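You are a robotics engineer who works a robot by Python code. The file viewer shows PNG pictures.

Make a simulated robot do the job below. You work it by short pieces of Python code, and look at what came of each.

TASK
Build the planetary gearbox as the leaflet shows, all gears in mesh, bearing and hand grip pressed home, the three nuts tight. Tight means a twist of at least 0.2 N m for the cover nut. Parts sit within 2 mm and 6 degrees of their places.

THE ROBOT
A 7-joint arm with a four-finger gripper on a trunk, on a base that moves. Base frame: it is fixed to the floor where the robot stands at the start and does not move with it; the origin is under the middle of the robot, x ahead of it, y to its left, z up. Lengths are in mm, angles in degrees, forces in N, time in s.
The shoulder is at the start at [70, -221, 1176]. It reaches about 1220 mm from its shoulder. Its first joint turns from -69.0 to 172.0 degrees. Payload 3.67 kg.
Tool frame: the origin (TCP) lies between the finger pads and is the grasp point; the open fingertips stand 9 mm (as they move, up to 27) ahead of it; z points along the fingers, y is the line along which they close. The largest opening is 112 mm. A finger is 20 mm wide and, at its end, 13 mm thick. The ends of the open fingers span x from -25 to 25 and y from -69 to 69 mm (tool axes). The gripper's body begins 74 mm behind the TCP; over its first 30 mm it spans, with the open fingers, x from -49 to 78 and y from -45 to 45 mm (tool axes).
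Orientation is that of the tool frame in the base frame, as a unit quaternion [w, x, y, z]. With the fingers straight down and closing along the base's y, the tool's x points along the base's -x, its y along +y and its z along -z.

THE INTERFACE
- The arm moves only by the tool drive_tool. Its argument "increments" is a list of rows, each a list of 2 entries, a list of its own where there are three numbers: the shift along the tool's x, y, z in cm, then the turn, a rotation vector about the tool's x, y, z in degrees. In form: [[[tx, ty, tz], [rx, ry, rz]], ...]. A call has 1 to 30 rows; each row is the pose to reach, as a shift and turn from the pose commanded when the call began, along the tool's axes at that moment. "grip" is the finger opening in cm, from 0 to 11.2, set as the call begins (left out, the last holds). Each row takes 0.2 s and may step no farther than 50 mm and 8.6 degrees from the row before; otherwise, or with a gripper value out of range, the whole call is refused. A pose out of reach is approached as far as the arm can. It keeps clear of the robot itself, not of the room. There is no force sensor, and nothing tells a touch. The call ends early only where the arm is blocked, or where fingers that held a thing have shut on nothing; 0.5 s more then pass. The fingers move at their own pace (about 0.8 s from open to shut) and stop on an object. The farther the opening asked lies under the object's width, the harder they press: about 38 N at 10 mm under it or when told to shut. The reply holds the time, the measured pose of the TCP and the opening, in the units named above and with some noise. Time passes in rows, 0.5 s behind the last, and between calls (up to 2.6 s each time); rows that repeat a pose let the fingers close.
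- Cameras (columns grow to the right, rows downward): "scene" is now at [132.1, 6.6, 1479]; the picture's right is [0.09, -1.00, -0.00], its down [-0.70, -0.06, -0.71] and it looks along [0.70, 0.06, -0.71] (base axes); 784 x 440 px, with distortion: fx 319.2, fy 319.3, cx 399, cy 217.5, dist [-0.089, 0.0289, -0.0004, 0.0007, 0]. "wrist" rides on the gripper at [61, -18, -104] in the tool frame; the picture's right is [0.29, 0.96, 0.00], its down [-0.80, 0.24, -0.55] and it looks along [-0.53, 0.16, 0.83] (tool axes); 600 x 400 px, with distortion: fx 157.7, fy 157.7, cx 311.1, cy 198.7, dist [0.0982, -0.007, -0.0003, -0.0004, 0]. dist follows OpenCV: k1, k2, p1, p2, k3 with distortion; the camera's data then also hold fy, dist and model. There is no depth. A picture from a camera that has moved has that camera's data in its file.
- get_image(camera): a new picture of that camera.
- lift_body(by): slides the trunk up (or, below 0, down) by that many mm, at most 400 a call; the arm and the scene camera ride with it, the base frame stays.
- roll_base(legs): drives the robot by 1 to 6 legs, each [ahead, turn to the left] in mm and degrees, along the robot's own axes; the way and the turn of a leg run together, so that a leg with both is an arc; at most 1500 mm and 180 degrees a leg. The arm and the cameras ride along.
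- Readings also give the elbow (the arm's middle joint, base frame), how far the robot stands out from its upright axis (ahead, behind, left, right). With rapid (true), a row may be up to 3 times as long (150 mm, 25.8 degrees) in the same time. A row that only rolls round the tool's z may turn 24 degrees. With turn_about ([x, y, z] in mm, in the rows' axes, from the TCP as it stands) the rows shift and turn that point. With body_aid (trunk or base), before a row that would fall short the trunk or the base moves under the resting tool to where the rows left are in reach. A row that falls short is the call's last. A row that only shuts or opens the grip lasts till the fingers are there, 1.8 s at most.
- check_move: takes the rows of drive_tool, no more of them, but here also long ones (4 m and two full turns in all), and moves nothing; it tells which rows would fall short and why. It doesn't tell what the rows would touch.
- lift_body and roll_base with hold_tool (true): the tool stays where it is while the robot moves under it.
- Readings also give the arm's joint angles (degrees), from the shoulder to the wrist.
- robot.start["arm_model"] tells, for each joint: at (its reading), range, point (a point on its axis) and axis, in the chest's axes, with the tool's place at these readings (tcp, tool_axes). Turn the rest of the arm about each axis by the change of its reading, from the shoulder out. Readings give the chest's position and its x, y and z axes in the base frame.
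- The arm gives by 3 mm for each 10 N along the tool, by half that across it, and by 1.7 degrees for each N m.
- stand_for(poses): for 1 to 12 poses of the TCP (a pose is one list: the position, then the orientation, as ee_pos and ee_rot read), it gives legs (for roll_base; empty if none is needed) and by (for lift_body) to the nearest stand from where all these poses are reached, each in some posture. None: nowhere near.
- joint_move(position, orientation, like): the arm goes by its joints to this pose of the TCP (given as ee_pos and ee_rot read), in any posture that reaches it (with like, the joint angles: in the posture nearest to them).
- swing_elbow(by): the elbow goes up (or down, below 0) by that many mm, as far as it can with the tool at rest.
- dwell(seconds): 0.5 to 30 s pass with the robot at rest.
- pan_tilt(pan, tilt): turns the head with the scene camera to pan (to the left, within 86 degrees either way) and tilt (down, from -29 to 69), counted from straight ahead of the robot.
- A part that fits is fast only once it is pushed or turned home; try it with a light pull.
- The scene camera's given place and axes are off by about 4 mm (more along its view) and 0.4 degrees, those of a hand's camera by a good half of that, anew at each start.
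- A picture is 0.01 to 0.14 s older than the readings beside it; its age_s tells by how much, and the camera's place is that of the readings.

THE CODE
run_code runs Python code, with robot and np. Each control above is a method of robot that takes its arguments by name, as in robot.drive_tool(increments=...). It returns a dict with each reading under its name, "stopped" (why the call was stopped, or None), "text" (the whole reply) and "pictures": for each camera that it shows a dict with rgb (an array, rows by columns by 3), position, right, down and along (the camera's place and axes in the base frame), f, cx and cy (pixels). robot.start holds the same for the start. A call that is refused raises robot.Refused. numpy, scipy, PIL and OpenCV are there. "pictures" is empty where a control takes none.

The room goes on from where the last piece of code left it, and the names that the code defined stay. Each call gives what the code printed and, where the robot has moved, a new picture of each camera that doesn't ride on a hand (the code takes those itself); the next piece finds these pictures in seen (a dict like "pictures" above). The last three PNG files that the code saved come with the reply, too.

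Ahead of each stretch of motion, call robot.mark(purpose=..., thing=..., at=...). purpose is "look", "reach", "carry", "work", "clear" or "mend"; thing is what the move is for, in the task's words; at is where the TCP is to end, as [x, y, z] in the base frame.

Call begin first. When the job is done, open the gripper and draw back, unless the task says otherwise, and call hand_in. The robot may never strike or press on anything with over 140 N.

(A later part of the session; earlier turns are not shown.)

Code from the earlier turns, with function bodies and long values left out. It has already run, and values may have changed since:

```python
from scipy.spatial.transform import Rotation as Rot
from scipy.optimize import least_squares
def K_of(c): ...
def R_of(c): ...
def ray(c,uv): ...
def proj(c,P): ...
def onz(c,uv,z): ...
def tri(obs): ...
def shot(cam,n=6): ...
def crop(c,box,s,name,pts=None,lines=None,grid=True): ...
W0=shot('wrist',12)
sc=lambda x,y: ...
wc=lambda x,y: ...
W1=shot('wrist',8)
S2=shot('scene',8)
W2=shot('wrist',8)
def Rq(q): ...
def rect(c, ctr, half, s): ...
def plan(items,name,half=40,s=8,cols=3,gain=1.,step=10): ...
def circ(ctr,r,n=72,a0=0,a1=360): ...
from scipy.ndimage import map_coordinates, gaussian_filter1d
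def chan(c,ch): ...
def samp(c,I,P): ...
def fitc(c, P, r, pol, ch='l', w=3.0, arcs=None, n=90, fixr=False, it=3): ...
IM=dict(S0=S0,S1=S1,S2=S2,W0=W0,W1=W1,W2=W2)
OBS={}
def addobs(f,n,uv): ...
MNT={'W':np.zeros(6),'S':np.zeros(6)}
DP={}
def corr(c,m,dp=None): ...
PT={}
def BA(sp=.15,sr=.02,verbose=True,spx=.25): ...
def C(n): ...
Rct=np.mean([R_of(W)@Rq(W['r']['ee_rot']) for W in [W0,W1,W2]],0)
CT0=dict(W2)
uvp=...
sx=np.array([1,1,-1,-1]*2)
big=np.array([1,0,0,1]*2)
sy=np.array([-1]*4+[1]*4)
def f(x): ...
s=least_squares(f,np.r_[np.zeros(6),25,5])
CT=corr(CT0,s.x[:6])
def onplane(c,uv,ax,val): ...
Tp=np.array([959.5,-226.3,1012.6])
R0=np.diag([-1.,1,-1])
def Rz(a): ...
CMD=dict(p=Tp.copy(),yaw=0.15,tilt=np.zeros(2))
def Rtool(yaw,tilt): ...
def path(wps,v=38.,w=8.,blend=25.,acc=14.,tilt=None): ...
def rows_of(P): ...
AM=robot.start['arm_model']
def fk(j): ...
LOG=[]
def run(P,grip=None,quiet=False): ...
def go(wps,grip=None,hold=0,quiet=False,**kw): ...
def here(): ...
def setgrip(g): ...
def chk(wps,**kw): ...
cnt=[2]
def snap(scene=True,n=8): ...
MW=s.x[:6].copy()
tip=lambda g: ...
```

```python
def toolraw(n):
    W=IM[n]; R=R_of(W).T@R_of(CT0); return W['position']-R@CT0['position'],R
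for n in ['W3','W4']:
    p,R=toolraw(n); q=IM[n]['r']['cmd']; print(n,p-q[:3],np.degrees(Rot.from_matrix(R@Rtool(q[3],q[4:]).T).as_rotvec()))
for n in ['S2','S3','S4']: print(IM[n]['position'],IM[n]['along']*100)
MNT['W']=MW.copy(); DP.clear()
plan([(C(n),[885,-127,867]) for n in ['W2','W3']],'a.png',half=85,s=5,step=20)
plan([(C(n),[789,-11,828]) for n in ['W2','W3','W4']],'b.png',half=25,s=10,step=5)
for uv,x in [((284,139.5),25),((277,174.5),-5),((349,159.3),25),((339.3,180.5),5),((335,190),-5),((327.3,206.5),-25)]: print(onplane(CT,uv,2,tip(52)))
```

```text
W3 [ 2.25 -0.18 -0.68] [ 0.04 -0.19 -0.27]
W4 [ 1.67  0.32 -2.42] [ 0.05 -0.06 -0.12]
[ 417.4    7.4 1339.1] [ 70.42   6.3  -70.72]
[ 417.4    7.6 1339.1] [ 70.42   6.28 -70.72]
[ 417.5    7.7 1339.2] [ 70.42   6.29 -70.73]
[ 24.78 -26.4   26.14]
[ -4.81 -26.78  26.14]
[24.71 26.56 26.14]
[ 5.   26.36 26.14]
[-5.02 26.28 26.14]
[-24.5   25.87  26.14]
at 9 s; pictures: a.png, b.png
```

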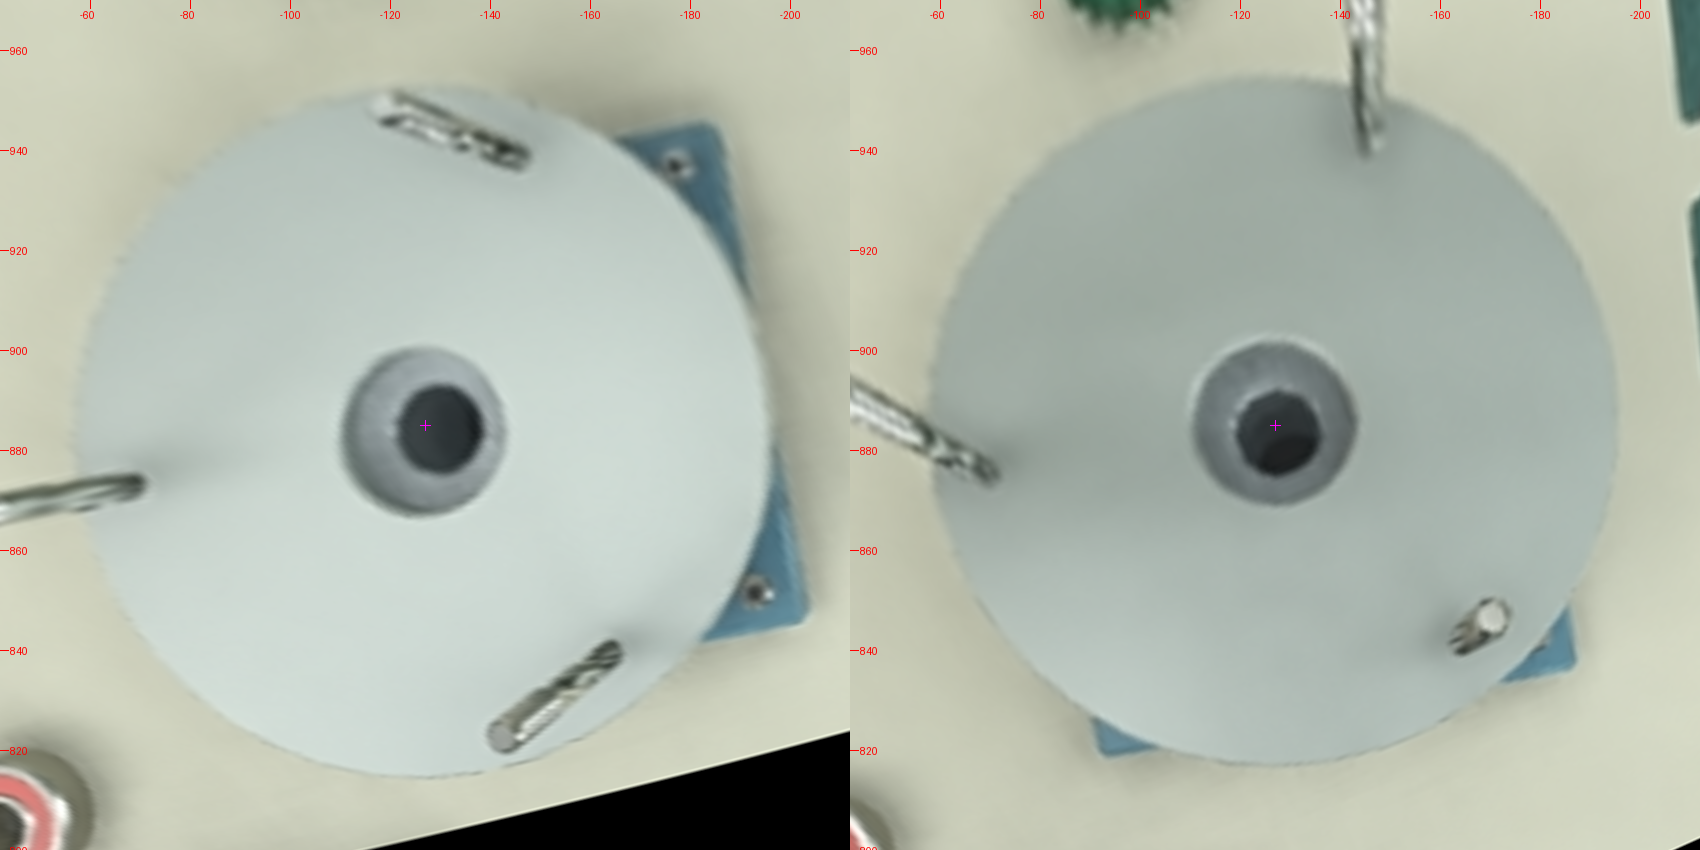

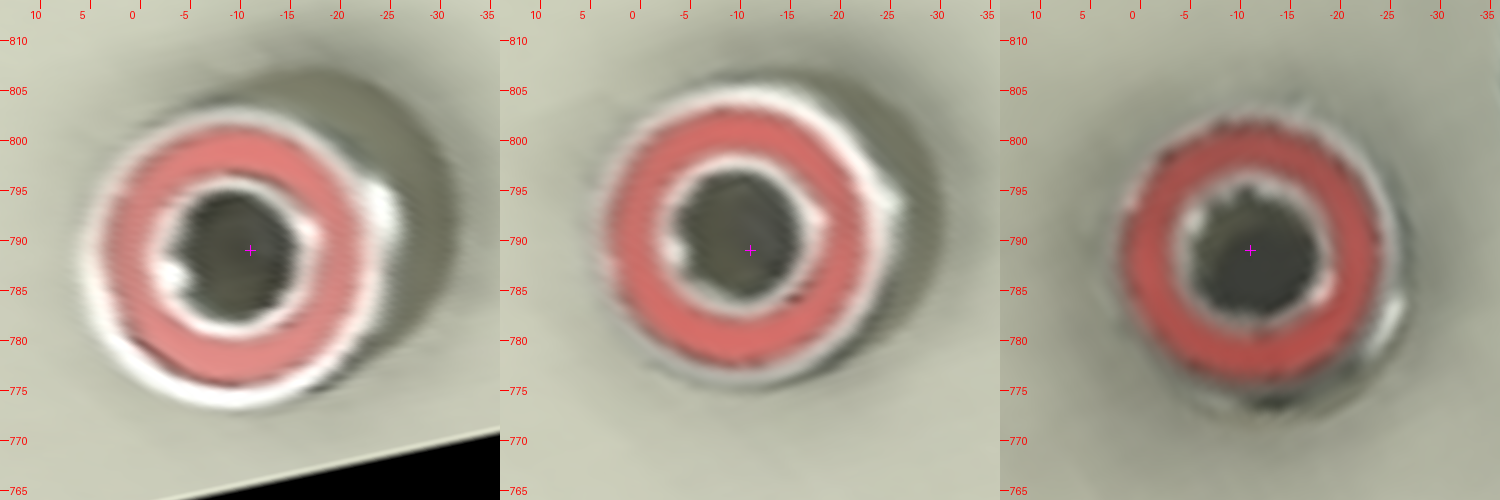

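```python
EDG={}; RAD={}
def addc(f,n,P,r,pol,ch='l',w=3,arcs=None,edge=False,**kw):
    o=fitc(C(n),P,r,pol,ch,w,arcs,**kw); print(f,n,o['P'],round(o['r'],2),round(o['rms'],2),len(o['E']))
    if edge: EDG.setdefault(f,{})[n]=o['Euv']; RAD.setdefault(f,o['r']); PT.setdefault(f,o['P'])
    else: addobs(f,n,o['uv'])
    return o
for n in ['W3','W4']: addc('bear',n,[789.5,-10.5,828],13,-1,'red')
for n in ['W1','W2','W3']: addc('hole',n,[885,-127,860],9,1,'l')
addc('hous','W3',[885,-127,867],16.5,1)
addc('g1','W3',onz(C('W3'),(306,221),831),3.3,1,w=2)
for n in ['W1','W2','W3']: addc('disc',n,[885,-127,867],69,0,'yel',edge=True)
addc('disc','W4',[885,-127,867],69,0,'yel',arcs=[(95,160)],edge=True,fixr=True)
def pl2(n,ctr,half,s,px): return proj(C(n),[ctr[0]+half-px[1]/s,ctr[1]+half-px[0]/s,ctr[2]])
g=lambda n,px:pl2(n,[885,-127,867],85,5,px)
addobs('stC','W2',g('W2',(502,737))); addobs('stC','W3',g('W3',(1492-850,615))); addobs('stC','S2',(510.3,223.3))
addobs('stB','W3',(370.8,183.7)); addobs('stB','W2',(486.5,109.8)); addobs('stB','S2',(458.2,208.4)); addobs('stB','W1',wc(821,208))
addobs('stA','W3',(274.3,210.2)); addobs('stA','W2',(378.5,154.8)); addobs('stA','S2',(493.7,188.7))
for n in ['W1','W2']:
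    addc('boltA',n,onz(C(n),proj(C(n),onz(C('W2'),g('W2',(676,165)),827)),827),2.5,1,w=2); addc('boltB',n,onz(C('W2'),g('W2',(755,593)),827),2.5,1,w=2)
addc('cear1','W4',onz(C('W4'),(312.5,255.7),834),3.5,1,w=2); addc('cear1','W2',onz(C('W2'),(486,156.3),834),3.5,1,w=2); addc('cear1','S4',onz(C('S4'),(392,220.5),834),3.5,1,w=2)
def BA(sp=.7,sr=.07,verbose=True,spx=.25,only=None):
    fs=[f for f in OBS if len(OBS[f])>=2]; es=list(EDG); fs+= [e for e in es if e not in fs]
    ims=sorted({n for f in fs for n in list(OBS.get(f,{}))+list(EDG.get(f,{}))})
    for f in fs:
        if f not in PT: PT[f]=tri([(C(n),uv) for n,uv in OBS[f].items()])[0]
    nf=12+3*len(fs); ni=nf+6*len(ims)
    x0=np.r_[MNT['W'],MNT['S'],np.concatenate([PT[f] for f in fs]),np.concatenate([DP.get(n,np.zeros(6)) for n in ims]),[RAD[e] for e in es]]
    idx={n:[i for i,f in enumerate(fs) if n in OBS.get(f,{})] for n in ims}; UV={n:np.array([OBS[fs[i]][n] for i in idx[n]]) for n in ims}
    ER={(e,n):ray(IM[n],EDG[e][n])@R_of(IM[n]).T for e in es for n in EDG[e]}
    sg=np.array([[sp]*3+[sr]*3 if n[0]=='W' else [.15]*3+[.015]*3 for n in ims])
    def res(x,det=False):
        P=x[12:nf].reshape(-1,3); d=x[nf:ni].reshape(-1,6); out=[]
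        for j,n in enumerate(ims):
            c=corr(IM[n],x[:6] if n[0]=='W' else x[6:12],d[j]); tx=''
            if idx[n]:
                e=proj(c,P[idx[n]])-UV[n]; out.append(e.ravel()/spx); tx=' '.join('%s(%.1f,%.1f)'%(fs[i],*q) for i,q in zip(idx[n],e) if det==2 or abs(q).max()>.5) if det else ''
            for m,e_ in enumerate(es):
                if n in EDG[e_]:
                    D=ER[e_,n]@R_of(c); p=P[fs.index(e_)]; Q=c['position']+D*((p[2]-c['position'][2])/D[:,2])[:,None]
                    e=np.linalg.norm((Q-p)[:,:2],axis=1)-x[ni+m]; out.append(e/.5)
                    if det: tx+=' %s[%.2f %.2f]'%(e_,np.median(e),np.median(abs(e)))
            if det: print(n,'dpw',d[j,:3]@R_of(c),d[j,3:]@R_of(c),tx)
        out=np.concatenate(out); out=np.sign(out)*np.sqrt(8*(np.sqrt(1+out**2/4)-1))
        return np.r_[out,(x[:3]-MW[:3])/.3,(x[3:6]-MW[3:])/.2,x[6:9]/5,x[9:12]/.5,(d/sg).ravel()]
    s=least_squares(res,x0); x=s.x; MNT['W']=x[:6]; MNT['S']=x[6:12]; sd=np.sqrt(np.diag(np.linalg.inv(s.jac.T@s.jac)))
    for i,f in enumerate(fs): PT[f]=x[12+3*i:15+3*i]
    for j,n in enumerate(ims): DP[n]=x[nf:ni].reshape(-1,6)[j]
    for m,e in enumerate(es): RAD[e]=x[ni+m]
    print('cost',round(s.cost,1),'W',MNT['W'],sd[:6],'S',MNT['S'],RAD)
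    if verbose:
        res(x,verbose)
        for i,f in enumerate(fs):
            if only is None or f in only: print(f,PT[f],sd[12+3*i:15+3*i])
BA(verbose=2)
def tool(n):
    W=C(n); R=R_of(W).T@R_of(CT); return W['position']-R@CT['position'],R
def terr(n):
    p,R=tool(n); q=IM[n]['r']['cmd']; print(n,'tool',p,'-cmd',p-q[:3],np.degrees(Rot.from_matrix(R@Rtool(q[3],np.zeros(2)).T).as_rotvec())); return p-q[:3]
for n in ['W3','W4']: terr(n)
```

```text
bear W3 [790.44  -9.96 828.  ] 12.81 0.05 90
bear W4 [788.68 -11.24 828.  ] 12.59 0.05 90
hole W1 [ 885.13 -127.56  860.  ] 8.86 0.09 90
hole W2 [ 883.57 -126.8   860.  ] 8.98 0.14 90
hole W3 [ 885.31 -126.83  860.  ] 8.7 0.09 90
hous W3 [ 885.16 -126.85  867.  ] 16.29 0.1 90
g1 W3 [1015.02  -82.45  831.  ] 3.64 0.1 90
disc W1 [ 885.11 -127.22  867.  ] 69.07 0.19 89
disc W2 [ 883.58 -126.3   867.  ] 69.28 0.23 85
disc W3 [ 885.67 -126.67  867.  ] 68.96 0.14 88
disc W4 [ 884.56 -126.79  867.  ] 69 0.3 14
boltA W1 [ 943.25 -166.51  827.  ] 1.81 0.1 90
boltB W1 [ 844.75 -185.31  827.  ] 1.63 0.12 90
boltA W2 [ 942.65 -166.25  827.  ] 1.29 0.1 90
boltB W2 [ 843.28 -184.93  827.  ] 1.73 0.05 90
cear1 W4 [912.71  63.02 834.  ] 2.76 0.14 90
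cear1 W2 [913.63  64.96 834.  ] 3.27 0.22 90
cear1 S4 [915.76  62.87 834.  ] 3.8 0.1 72
cost 89.9 W [ 1.57 -0.52  6.39  0.18 -0.02  0.08] [0.3  0.3  0.3  0.09 0.1  0.1 ] S [ 4.11  0.29 -0.91  0.22 -0.03  0.01] {'disc': np.float64(69.18299290476973)}
S0 dpw [ 0.    0.02 -0.  ] [ 0. -0.  0.] hous(-0.2,0.0) bear(-0.0,-0.1)
S1 dpw [-0.01 -0.01 -0.03] [ 0.  0. -0.] hous(-0.0,-0.2) bear(0.0,-0.0) g1(-0.1,-0.1) n2(-0.0,0.1) ear1(-0.1,-0.2) ear2(0.1,0.6) ear3(-0.1,0.0) cov(0.2,0.1)
S2 dpw [-0.01 -0.01  0.01] [-0. -0. -0.] hous(0.0,0.1) bear(0.0,0.1) g1(0.1,-0.2) n2(-0.1,-0.0) ear1(0.1,0.1) ear2(-0.0,-0.3) ear3(0.1,-0.0) cov(-0.2,-0.0) stC(-0.0,-0.3) stB(0.1,0.2) stA(0.1,0.3)
S4 dpw [ 0.02 -0.01  0.02] [-0. -0. -0.] cear1(0.0,-0.2)
W0 dpw [-0.1   0.33  0.05] [0.02 0.01 0.02] hous(0.0,0.0) bear(0.0,0.0) g1(0.1,-0.1) n2(-0.0,0.1) ear1(0.0,-0.1)
W1 dpw [-0.36  0.47  0.42] [ 0.01  0.02 -0.01] hous(0.0,-0.1) bear(-0.1,-0.1) g1(-0.0,0.0) n2(-0.0,-0.0) ear1(0.1,-0.2) ear2(0.1,-0.0) ear3(0.0,0.0) cov(0.0,-0.0) hole(0.1,-0.1) stB(0.3,0.2) boltA(-0.2,0.2) boltB(-0.0,-0.0) disc[-0.04 0.23]
W2 dpw [ 1.17 -0.   -0.5 ] [-0.04 -0.06  0.04] hous(-0.1,-0.1) bear(0.0,-0.1) g1(-0.0,-0.0) ear1(-0.1,0.1) ear2(-0.0,0.1) cov(0.0,0.1) hole(-0.1,0.0) stC(-0.1,0.0) stB(0.1,0.0) stA(-0.1,-0.2) boltA(0.1,-0.1) boltB(0.0,0.0) cear1(0.0,0.0) disc[-0.05 0.27]
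W3 dpw [-0.68 -0.55 -0.08] [-0.04  0.02  0.01] hous(-0.0,0.1) bear(-0.2,-0.1) g1(0.0,-0.2) hole(0.0,0.0) stC(0.1,-0.1) stB(-0.2,-0.0) stA(0.0,0.3) disc[-0.05 0.16]
W4 dpw [-0.02 -0.16  0.1 ] [ 0.02 -0.01 -0.05] bear(0.2,0.3) cear1(0.0,-0.1) disc[-0.03 0.25]
hous [ 885.45 -127.72  865.86] [0.64 0.66 0.81]
bear [790.01 -10.99 826.42] [0.7  0.73 0.85]
g1 [1014.85  -83.4   830.78] [0.92 0.8  1.08]
n2 [ 820.98 -292.22  836.18] [0.73 0.75 1.  ]
ear1 [ 883.71 -332.82  844.51] [0.74 0.78 1.04]
ear2 [ 956.55 -402.5   845.57] [0.93 1.06 1.41]
ear3 [ 859.82 -431.13  844.42] [0.87 1.   1.23]
cov [952.18 109.55 831.75] [0.91 0.99 1.1 ]
hole [ 885.48 -127.74  858.93] [0.65 0.7  1.07]
stC [ 841.72 -165.38  919.83] [0.57 0.56 0.69]
stB [874.23 -70.64 918.03] [0.6  0.67 0.73]
stA [ 939.83 -146.88  918.94] [0.67 0.63 0.77]
boltA [ 944.17 -167.73  829.04] [1.23 1.94 7.51]
boltB [ 845.   -185.61  823.86] [1.19 1.19 5.36]
cear1 [915.23  64.   832.51] [0.86 0.88 0.94]
disc [ 885.62 -127.77  866.58] [0.64 0.64 0.67]
W3 tool [ 885.8  -128.93  954.33] -cmd [ 1.8  -0.93 -0.67] [-0.15 -0.36 -0.18]
W4 tool [790.97 -10.98 887.82] -cmd [ 1.97  0.02 -2.18] [-0.07 -0.26 -0.08]
at 9 s; pictures: none, as the robot has not moved
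```

```python
for n in ['W2','W3']:
    c=C(n); a=np.degrees(np.arctan2(*(c['position']-PT['bear'])[[1,0]]))
    o=fitc(c,PT['bear']-[0,0,9],15.2,1,'l',2.5,arcs=[(a-70,a+70)]); print(n,o['P'],o['r'],o['rms'])
    o=fitc(c,PT['bear'],15.2,-1,'l',1.5); print(n,o['P'],o['r'],o['rms'])
robot.mark(purpose='reach',thing='bearing',at=[790,-11,849.5])
go([(788,-11,851.7,11)],grip=42,tilt=(.1,.3),v=20,acc=9); k=snap(False)
def tplan(ns,z,name,half=40,s=8,ctr=(0,0),lines=None,**kw):
    # plan view in the tool frame (shown in base-like axes: X=-x_tool, Y=y_tool, Z=-z_tool)
    plan([(TC(n),[ctr[0],ctr[1],z])+((lines,) if lines is not None else ()) for n in ns],name,half,s,**kw)
def TC(n):
    c=dict(IM[n]); c.pop('raw',None); R=R_of(CT)@R0; c.update(position=R0@CT['position'],right=R[0],down=R[1],along=R[2]); return c
o=fitc(TC('W5'),[0,0,-23],12.7,-1,'red'); print(o['P'],o['r'],o['rms'])
o4=fitc(C('W4'),PT['bear'],12.7,-1,'red'); print(o4['P'],o4['r'])
def byr(c,o,r): return c['position']+(o['P']-c['position'])*r/o['r']
print(byr(TC('W5'),o,o4['r'])); terr('W5')
crop(IM['W5'],(220,110,400,270),6,'a.png')
```

```text
W2 [790.11 -10.56 817.42] 16.039537731739028 0.07774443763806005
W2 [790.04 -10.66 826.42] 15.075900924726469 0.10154632431134303
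W3 [790.03 -10.64 817.42] 15.8763260268654 0.04799874839641305
W3 [790.1  -10.74 826.42] 14.98543577730535 0.07170992499692375
t 10.1 cmd [788.  -11.  851.7  11. ] err [ 0.7  0.2 -1.2] fk [ 1.18  0.72 -0.9 ] rot [-0.01 -0.06  0.14] [-0.05 -0.14  0.02] gap 41.4 j [158.0, -11.2, 23.2, 130.9, 2.8, -24.7, 12.2] -484.0
snap 5
[ -0.43   0.72 -23.  ] 12.731715317533142 0.05689524601741347
[789.78 -11.33 826.42] 12.744497414117077
[ -0.37   0.74 -23.12]
W5 tool [789.13 -11.13 850.14] -cmd [ 1.13 -0.13 -1.56] [ 0.03 -0.03  0.28]
at 10 s; pictures: scene, a.png
```

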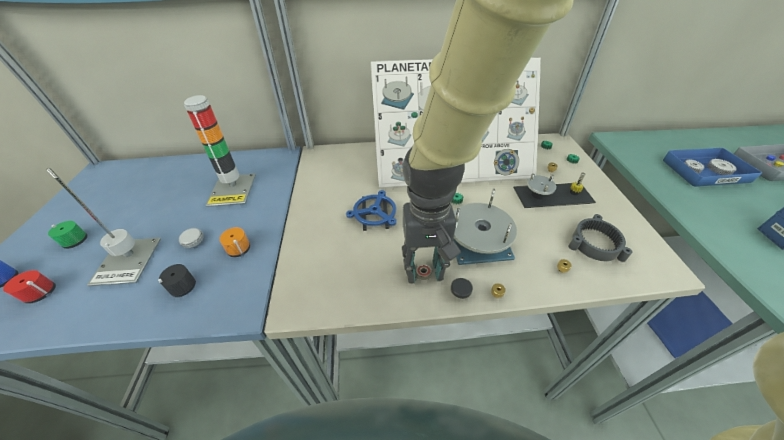

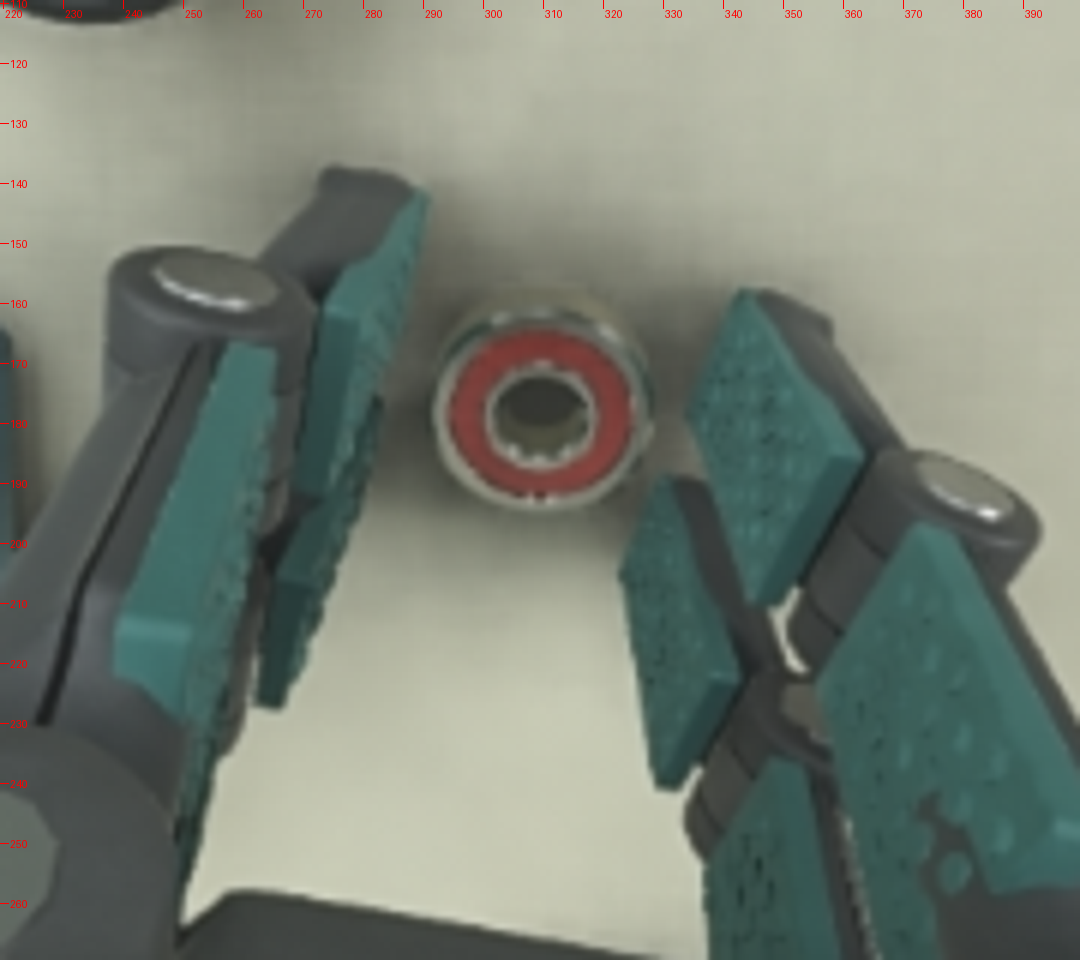

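```python
setgrip(22); k=snap(False)
o=fitc(TC('W%d'%k),[0,0,-23],12.7,-1,'red'); print(o['P'],o['r'],o['rms'],byr(TC('W5'),o,12.745))
robot.mark(purpose='carry',thing='bearing',at=[885.5,-127.7,895])
go([(790,-14,915),(812,-75,965),(884,-127,968),(884,-127,912)],blend=30); k=snap()
n='W%d'%k
o=fitc(TC(n),[0,0,-23],12.7,-1,'red'); print(o['P'],o['r'],o['rms'],byr(TC('W5'),o,12.745)); terr(n)
crop(IM[n],(190,60,430,280),5,'a.png')
plan([(C(n),PT['disc'],[circ(PT['disc'],69.18),PT['stA'],PT['stB'],PT['stC']])],'b.png',half=90,s=5,step=20)
crop(IM['S%d'%k],(440,150,550,270),8,'c.png')
```

```text
t 10.7 cmd [788.  -11.  851.7  11. ] err [ 0.8  0.1 -1.3] fk [ 0.92  0.57 -1.65] rot [-0.01 -0.06  0.14] [-0.09 -0.06  0.11] gap 30.1 j [157.9, -11.2, 23.2, 130.9, 2.7, -24.7, 12.2] -484.0
snap 6
[  0.25  -0.   -23.  ] 12.795864361059595 0.0985992335288648 [  0.02  -0.07 -22.52]
t 13.3 cmd [ 884. -127.  912.   11.] err [ 2.  -0.3  0.1] fk [ 2.88  1.24 -0.2 ] rot [-0.01 -0.06  0.14] [-0.03 -0.18  0.09] gap 30.1 j [157.5, -1.1, 10.9, 122.2, -5.2, -35.7, 3.8] -484.0
snap 7
[  0.24   0.11 -23.  ] 12.791603893181865 0.05457023110028114 [  0.02   0.06 -22.56]
W7 tool [ 887.31 -126.84  911.68] -cmd [ 3.31  0.16 -0.32] [-0.03 -0.1   0.16]
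at 13 s; pictures: scene, a.png, b.png, c.png
```

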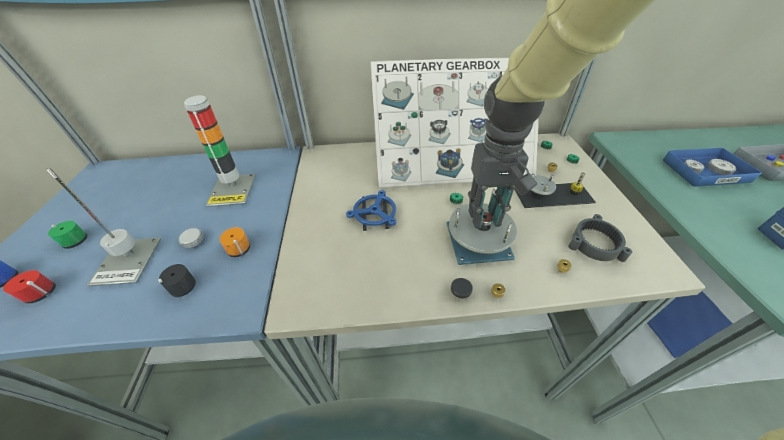

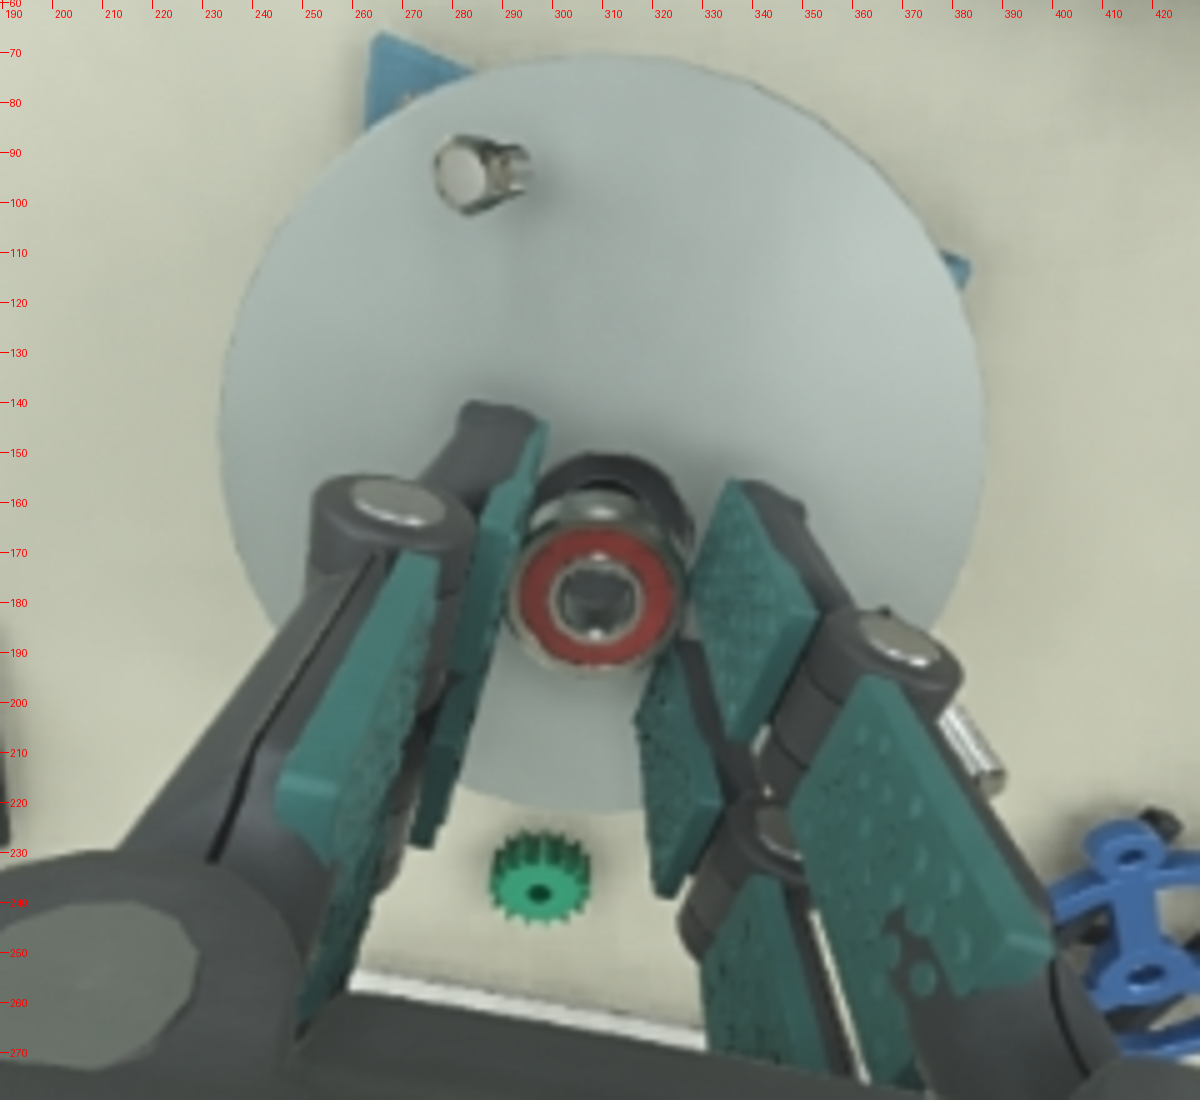

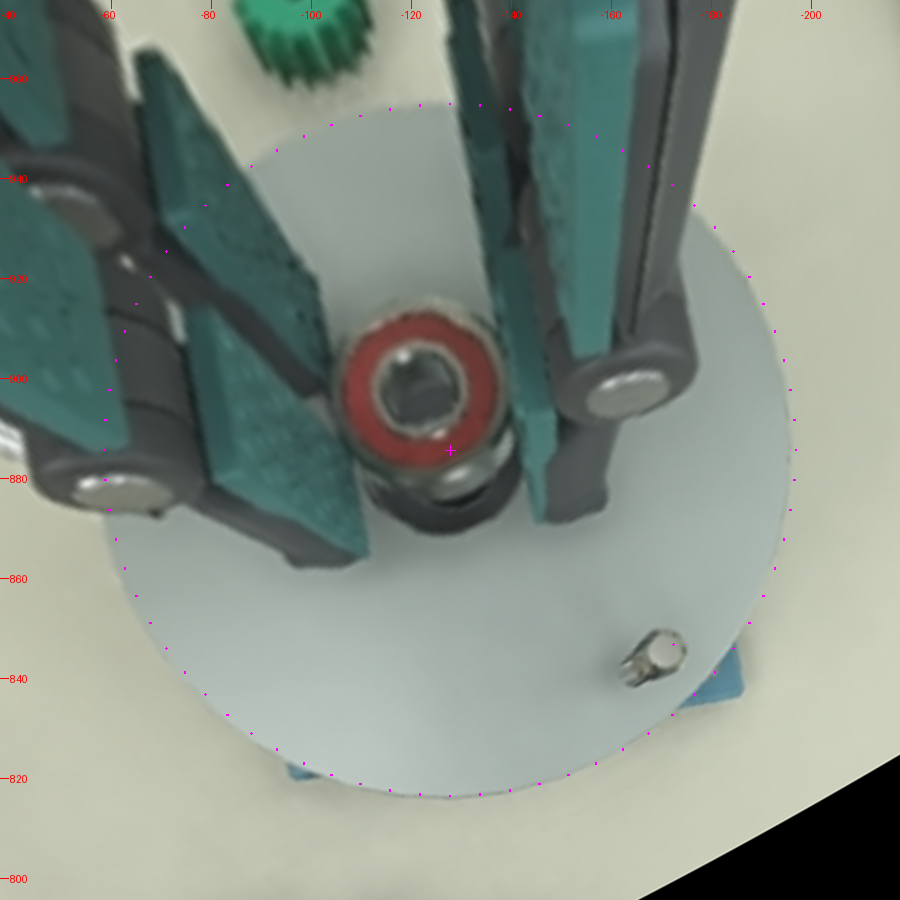

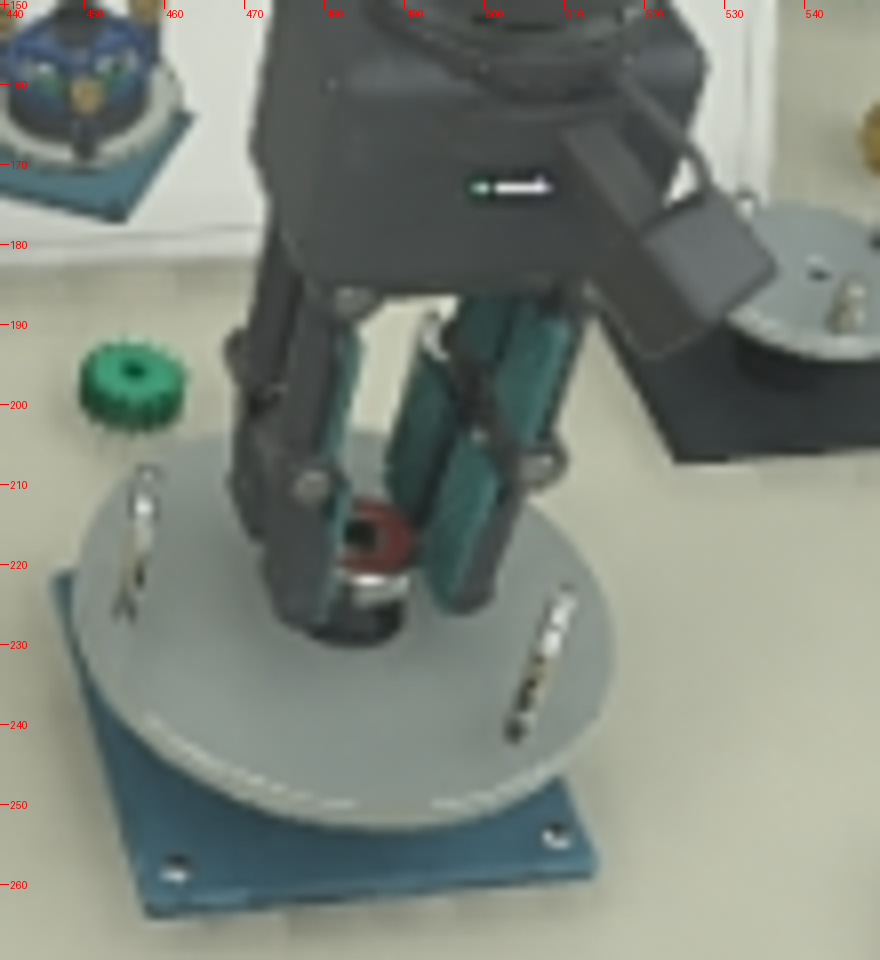

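```python
def disc_edges(n,w=3.):
    c=C(n); a=np.linspace(0,360,180,endpoint=False); D=np.c_[np.cos(np.radians(a)),np.sin(np.radians(a)),0*a]
    rr=RAD['disc']+np.linspace(-w,w,61); Q=PT['disc']+D[:,None]*rr[None,:,None]
    Y=samp(c,chan(c,'yel'),Q); L=samp(c,chan(c,'l'),Q); g=np.gradient(gaussian_filter1d(Y,3,axis=1),axis=1); j=g.argmax(1)
    uv=proj(c,Q[:,30]); ok=(j>5)&(j<55)&(L.min(1)>120)&(Y[:,-8:].mean(1)-Y[:,:8].mean(1)>9)&(Y[:,:8].mean(1)>-6)&(uv[:,0]>3)&(uv[:,0]<596)&(uv[:,1]>3)
    ok&=((c['position']-PT['disc'])@D.T)<RAD['disc']
    ok&=np.roll(ok,1)&np.roll(ok,-1)
    return proj(c,Q[np.arange(len(a)),j][ok]),a[ok]
def loc(n,extra=None,sr=.07,pr=True):
    for it in range(2):
        E,a=disc_edges(n); ER=ray(IM[n],E)@R_of(IM[n]).T; p=PT['disc']
        def f(d):
            c=corr(IM[n],MNT['W'],d); D=ER@R_of(c); Q=c['position']+D*((p[2]-c['position'][2])/D[:,2])[:,None]
            e=[(np.linalg.norm((Q-p)[:,:2],axis=1)-RAD['disc'])/.4]
            for P,uv in (extra or []): e.append((proj(c,P)-uv)/.3)
            e=np.concatenate(e); e=np.sign(e)*np.sqrt(np.log1p(e**2))
            return np.r_[e,d[:3]/.8,d[3:]/sr]
        s=least_squares(f,np.zeros(6)); DP[n]=s.x
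    if pr: print('edges',len(a),'res',np.median(abs(s.fun[:len(a)]))*.4,'dp',s.x[:3]@R_of(C(n)),s.x[3:]@R_of(C(n)))
    return terr(n)
e=loc('W7')
o=fitc(C('W7'),PT['stC'],2.3,-1,'l',1.2); print(o['P'],o['r'],o['rms'])
o=fitc(C('W7'),PT['hous'],16.3,1,'l',1.5,arcs=[(140,250)],fixr=True); print(o['P'],o['r'],o['rms'])
```

```text
edges 107 res 0.09421769861785428 dp [ 0.41 -1.18 -0.49] [-0.02  0.01 -0.01]
W7 tool [ 887.72 -128.07  911.17] -cmd [ 3.72 -1.07 -0.83] [-0.05 -0.09  0.15]
[ 841.24 -165.44  919.83] 2.0595541694325483 0.0360958069116637
[ 885.4  -127.73  865.86] 16.3 0.148377115933096
at 13 s; pictures: none, as the robot has not moved
```

```python
H=np.array([885.5,-127.75,866.5])
def to(p,e,yaw=None,**kw):
    return go([np.r_[np.array(p,float)-e,CMD['yaw'] if yaw is None else yaw]],**kw)
to([H[0],H[1],901],e,v=8,acc=5); k=snap(False); e=loc('W%d'%k)
```

```text
t 14.1 cmd [ 881.78 -126.68  901.83   11.  ] err [-0.38 -0.12 -0.83] fk [ 1.6   0.53 -0.55] rot [-0.01 -0.06  0.14] [-0.02 -0.15  0.01] gap 30.1 j [156.8, -1.3, 10.8, 122.9, -5.2, -34.3, 3.9] -484.0
snap 8
edges 98 res 0.09527531766650744 dp [ 0.09 -0.31 -0.16] [ 0.    0.02 -0.  ]
W8 tool [ 884.11 -128.12  900.21] -cmd [ 2.32 -1.44 -1.62] [ 0.02 -0.16  0.2 ]
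at 14 s; pictures: scene
```

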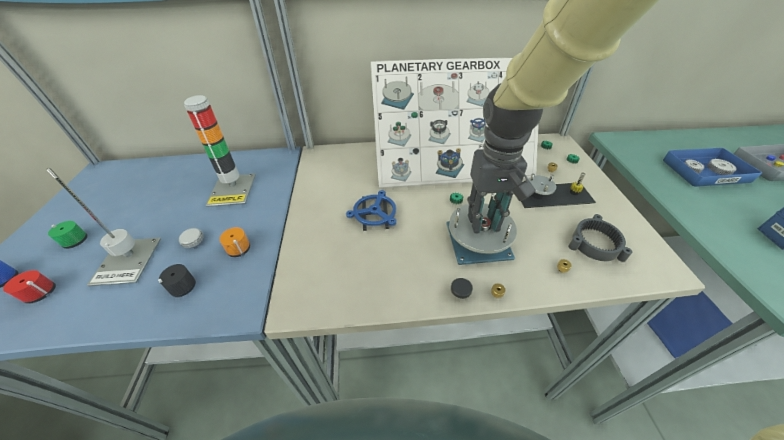

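```python
to([H[0],H[1],899.2],e,v=8,acc=5); k=snap(False); e=loc('W%d'%k)
```

```text
t 14.7 cmd [ 883.18 -126.31  900.82   11.  ] err [ 1.02 -0.59 -2.22] fk [ 0.92  1.5  -0.98] rot [-0.01 -0.06  0.14] [-0.03 -0.14  0.13] gap 30.1 j [156.6, -1.4, 10.9, 122.8, -5.2, -34.2, 3.9] -484.0
snap 9
edges 100 res 0.09687081141182921 dp [ 0.82 -1.25  0.42] [-0.02 -0.   -0.01]
W9 tool [ 885.35 -127.29  898.91] -cmd [ 2.17 -0.98 -1.91] [-0.05 -0.11  0.19]
at 15 s; pictures: scene
```

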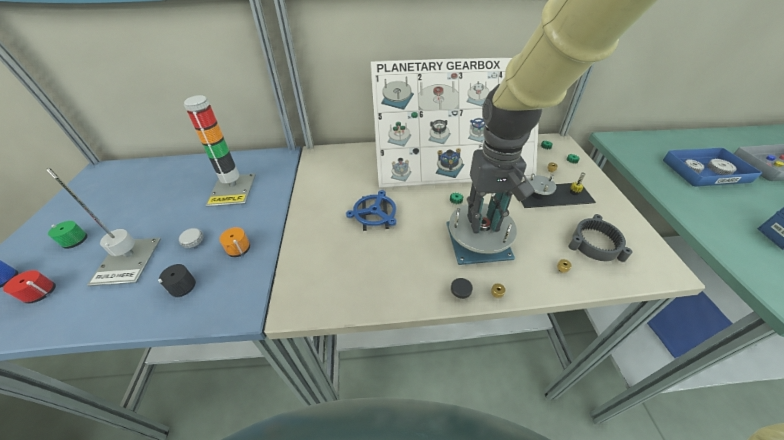

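```python
robot.mark(purpose='work',thing='bearing',at=[885.5,-127.7,893.5])
to([H[0],H[1]+.15,893.0],e,v=4,acc=4); k=snap(); n='W%d'%k; e1=loc(n)
o=fitc(TC(n),[0,0,-23],12.7,-1,'red'); print(o['P'],o['r'],o['rms'],byr(TC('W5'),o,12.745))
crop(IM[n],(240,120,380,250),7,'a.png')
crop(IM['S%d'%k],(450,190,520,250),12,'c.png')
```

```text
t 15.7 cmd [ 883.33 -126.62  894.91   11.  ] err [-0.53  0.32  3.09] fk [1.27 1.14 2.38] rot [-0.21 -0.31  0.25] [-0.1  -0.34  0.17] gap 30.1 j [156.4, -1.5, 10.8, 122.9, -5.3, -33.7, 3.9] -484.0
snap 10
edges 100 res 0.09951723061301715 dp [ 1.08 -1.09 -0.92] [-0.02  0.01 -0.01]
W10 tool [ 885.15 -127.77  896.48] -cmd [ 1.82 -1.15  1.57] [-0.16 -0.29  0.17]
[  0.24   0.1  -23.  ] 12.817906757616704 0.054301573120221214 [ -0.09   0.01 -22.31]
at 16 s; pictures: scene, a.png, c.png
```

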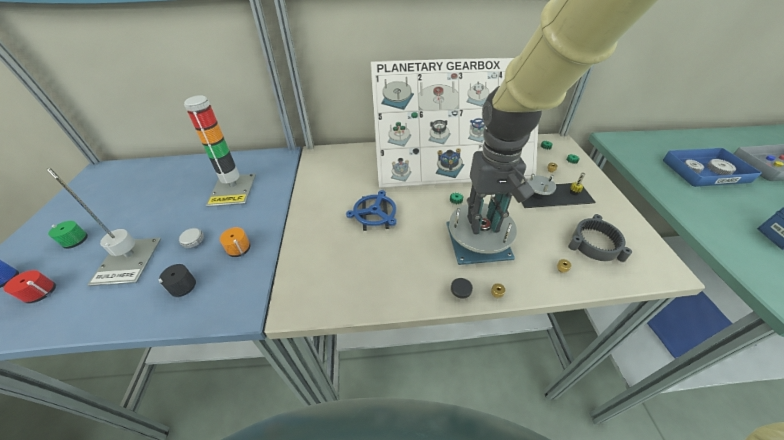

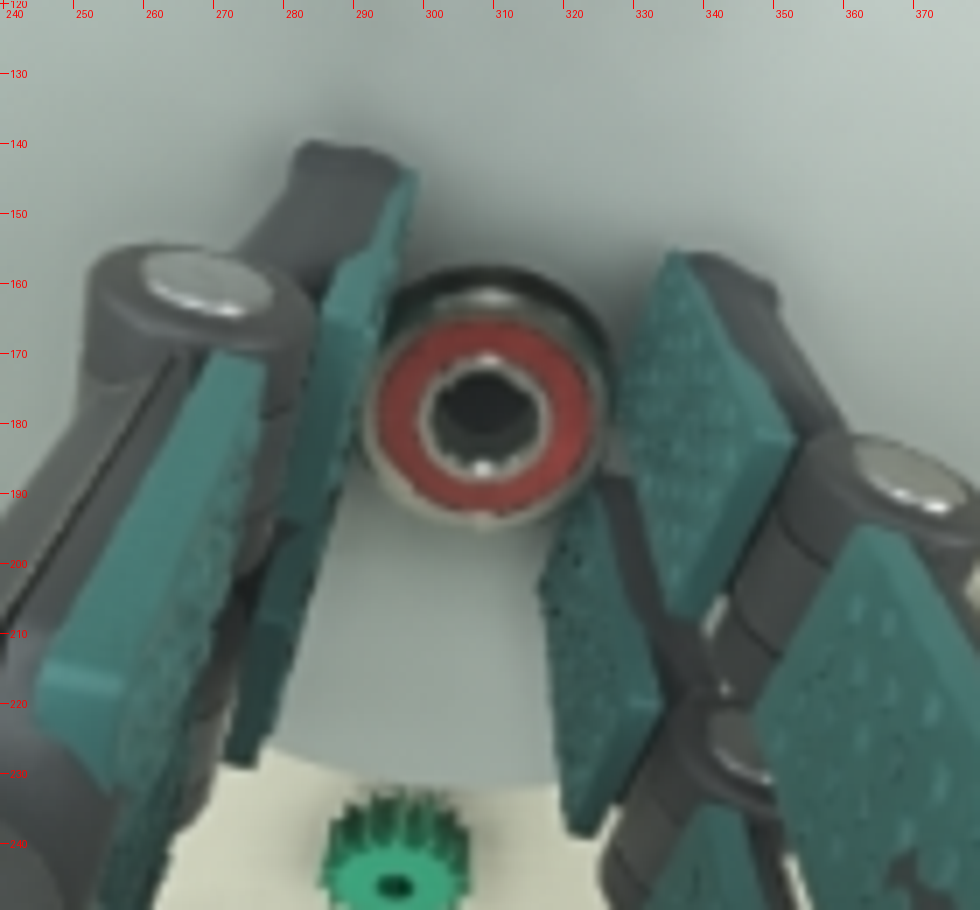

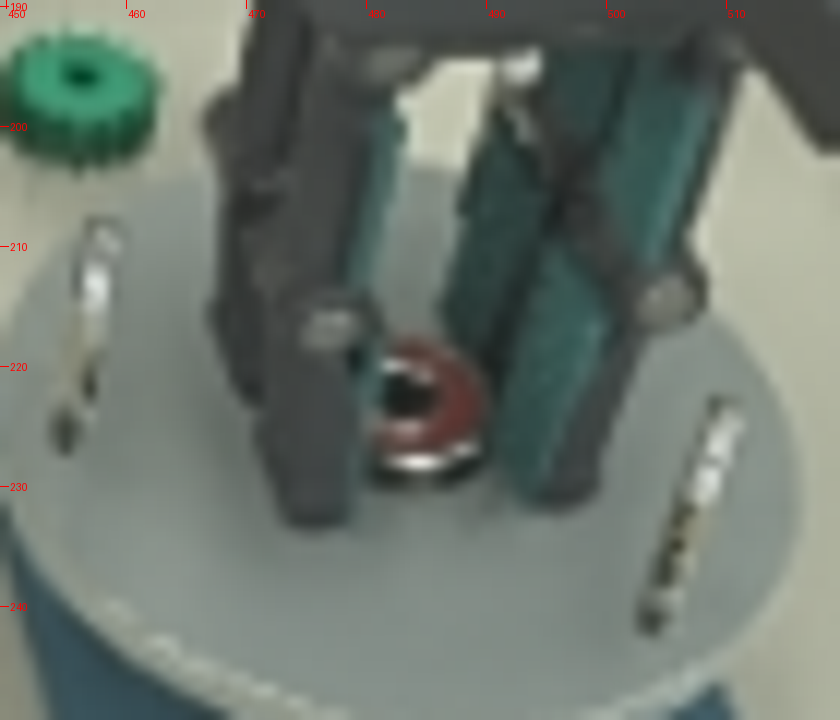

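```python
setgrip(38)
to([H[0],H[1],906],e,v=10,acc=8)
setgrip(16); k=snap(False); n='W%d'%k; e=loc(n)
robot.mark(purpose='work',thing='bearing',at=[885.5,-127.7,896])
to([H[0],H[1],896-13],e,v=5,acc=4); k=snap(); n='W%d'%k; e1=loc(n)
crop(IM[n],(240,120,380,250),7,'a.png')
crop(IM['S%d'%k],(450,190,520,250),12,'c.png')
```

```text
t 16.3 cmd [ 883.33 -126.62  894.91   11.  ] err [ 0.67 -0.58  1.59] fk [1.43 0.2  2.33] rot [-0.21 -0.31  0.25] [-0.14 -0.35  0.08] gap 37.9 j [156.4, -1.5, 10.7, 122.9, -5.3, -33.7, 3.9] -484.0
t 17.4 cmd [ 883.33 -126.77  907.91   11.  ] err [-0.13  0.17  0.39] fk [ 1.09  1.29 -0.01] rot [-0.21 -0.31  0.25] [-0.1  -0.36  0.09] gap 37.9 j [157.4, -1.3, 10.9, 122.7, -5.2, -34.9, 3.9] -484.0
t 17.9 cmd [ 883.33 -126.77  907.91   11.  ] err [-0.23 -0.13  0.39] fk [ 1.02  0.35 -0.97] rot [-0.21 -0.31  0.25] [-0.14 -0.27  0.1 ] gap 16.0 j [157.3, -1.3, 10.8, 122.7, -5.2, -34.9, 3.8] -484.0
snap 11
edges 106 res 0.08208891014497166 dp [ 0.85 -1.64  0.37] [-0.02 -0.01 -0.01]
W11 tool [ 885.54 -128.16  906.76] -cmd [ 2.21 -1.4  -1.16] [-0.06 -0.22  0.23]
t 19.3 cmd [ 883.29 -126.35  884.16   11.  ] err [ 0.61  0.45 14.54] fk [ 2.99  0.42 12.13] rot [-0.2  -0.43  0.25] [-0.2  -0.34  0.11] gap 16.0 j [156.2, -1.6, 10.7, 122.7, -5.3, -33.7, 3.9] -484.0
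snap 12
edges 99 res 0.0961524531187739 dp [ 1.28 -1.84  0.72] [-0.02 -0.03 -0.02]
W12 tool [ 885.8  -127.64  897.98] -cmd [ 2.52 -1.29 13.82] [-0.13 -0.33  0.19]
at 19 s; pictures: scene, a.png, c.png
```

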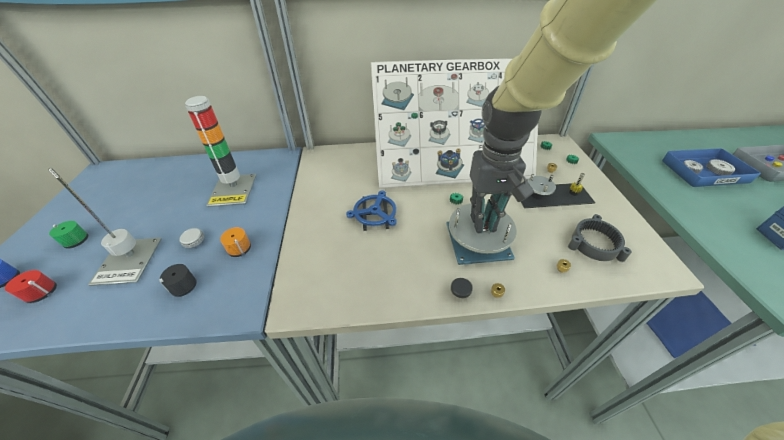

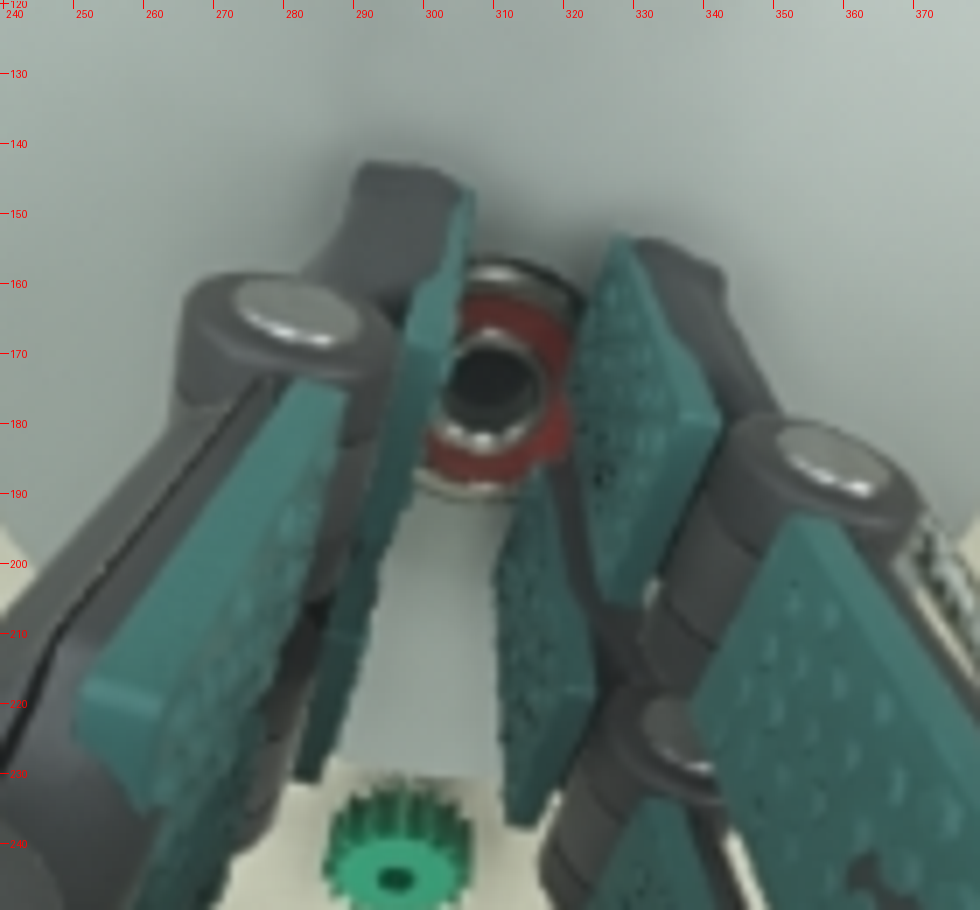

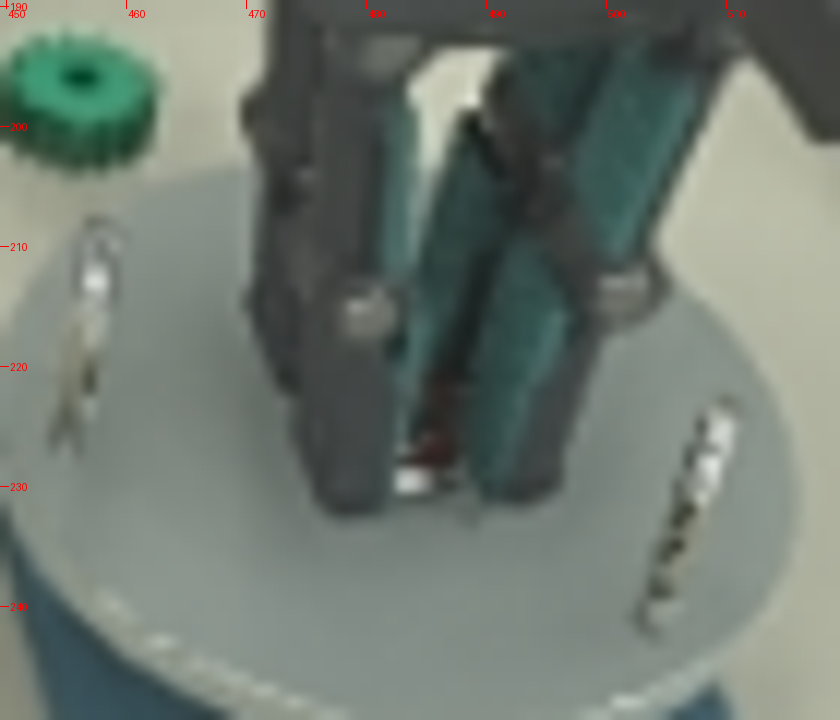

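```python
go([CMD['p']-[0,0,7]],v=4,acc=4); k=snap(False); n='W%d'%k; e1=loc(n)
for m in ['W11','W12',n]:
    o=fitc(C(m),[H[0],H[1],871],8,1,'red',1.5,arcs=[(-40,230)]); print(m,o['P'],o['r'],o['rms'])
plan([(C(m),[H[0],H[1],860]) for m in ['W2','W3','S2']],'a.png',half=25,s=10,step=5)
```

```text
t 20.1 cmd [ 883.29 -126.35  877.16   11.  ] err [ 0.61  0.55 21.44] fk [ 3.78  0.58 18.71] rot [-0.19 -0.54  0.14] [-0.18 -0.34  0.1 ] gap 16.0 j [156.1, -1.6, 10.7, 122.6, -5.3, -33.7, 3.9] -484.0
snap 13
edges 99 res 0.07583260484368669 dp [ 1.27 -1.88  0.69] [-0.02 -0.02 -0.02]
W13 tool [ 885.76 -127.6   897.89] -cmd [ 2.47 -1.25 20.73] [-0.15 -0.37  0.2 ]
W11 [ 885.21 -128.29  871.  ] 8.377846664084245 0.10003561001919437
W12 [ 884.61 -128.45  871.  ] 8.344269671891553 0.13220349120763775
W13 [ 884.56 -128.49  871.  ] 8.362124310931245 0.10737736347149074
at 20 s; pictures: scene, a.png
```

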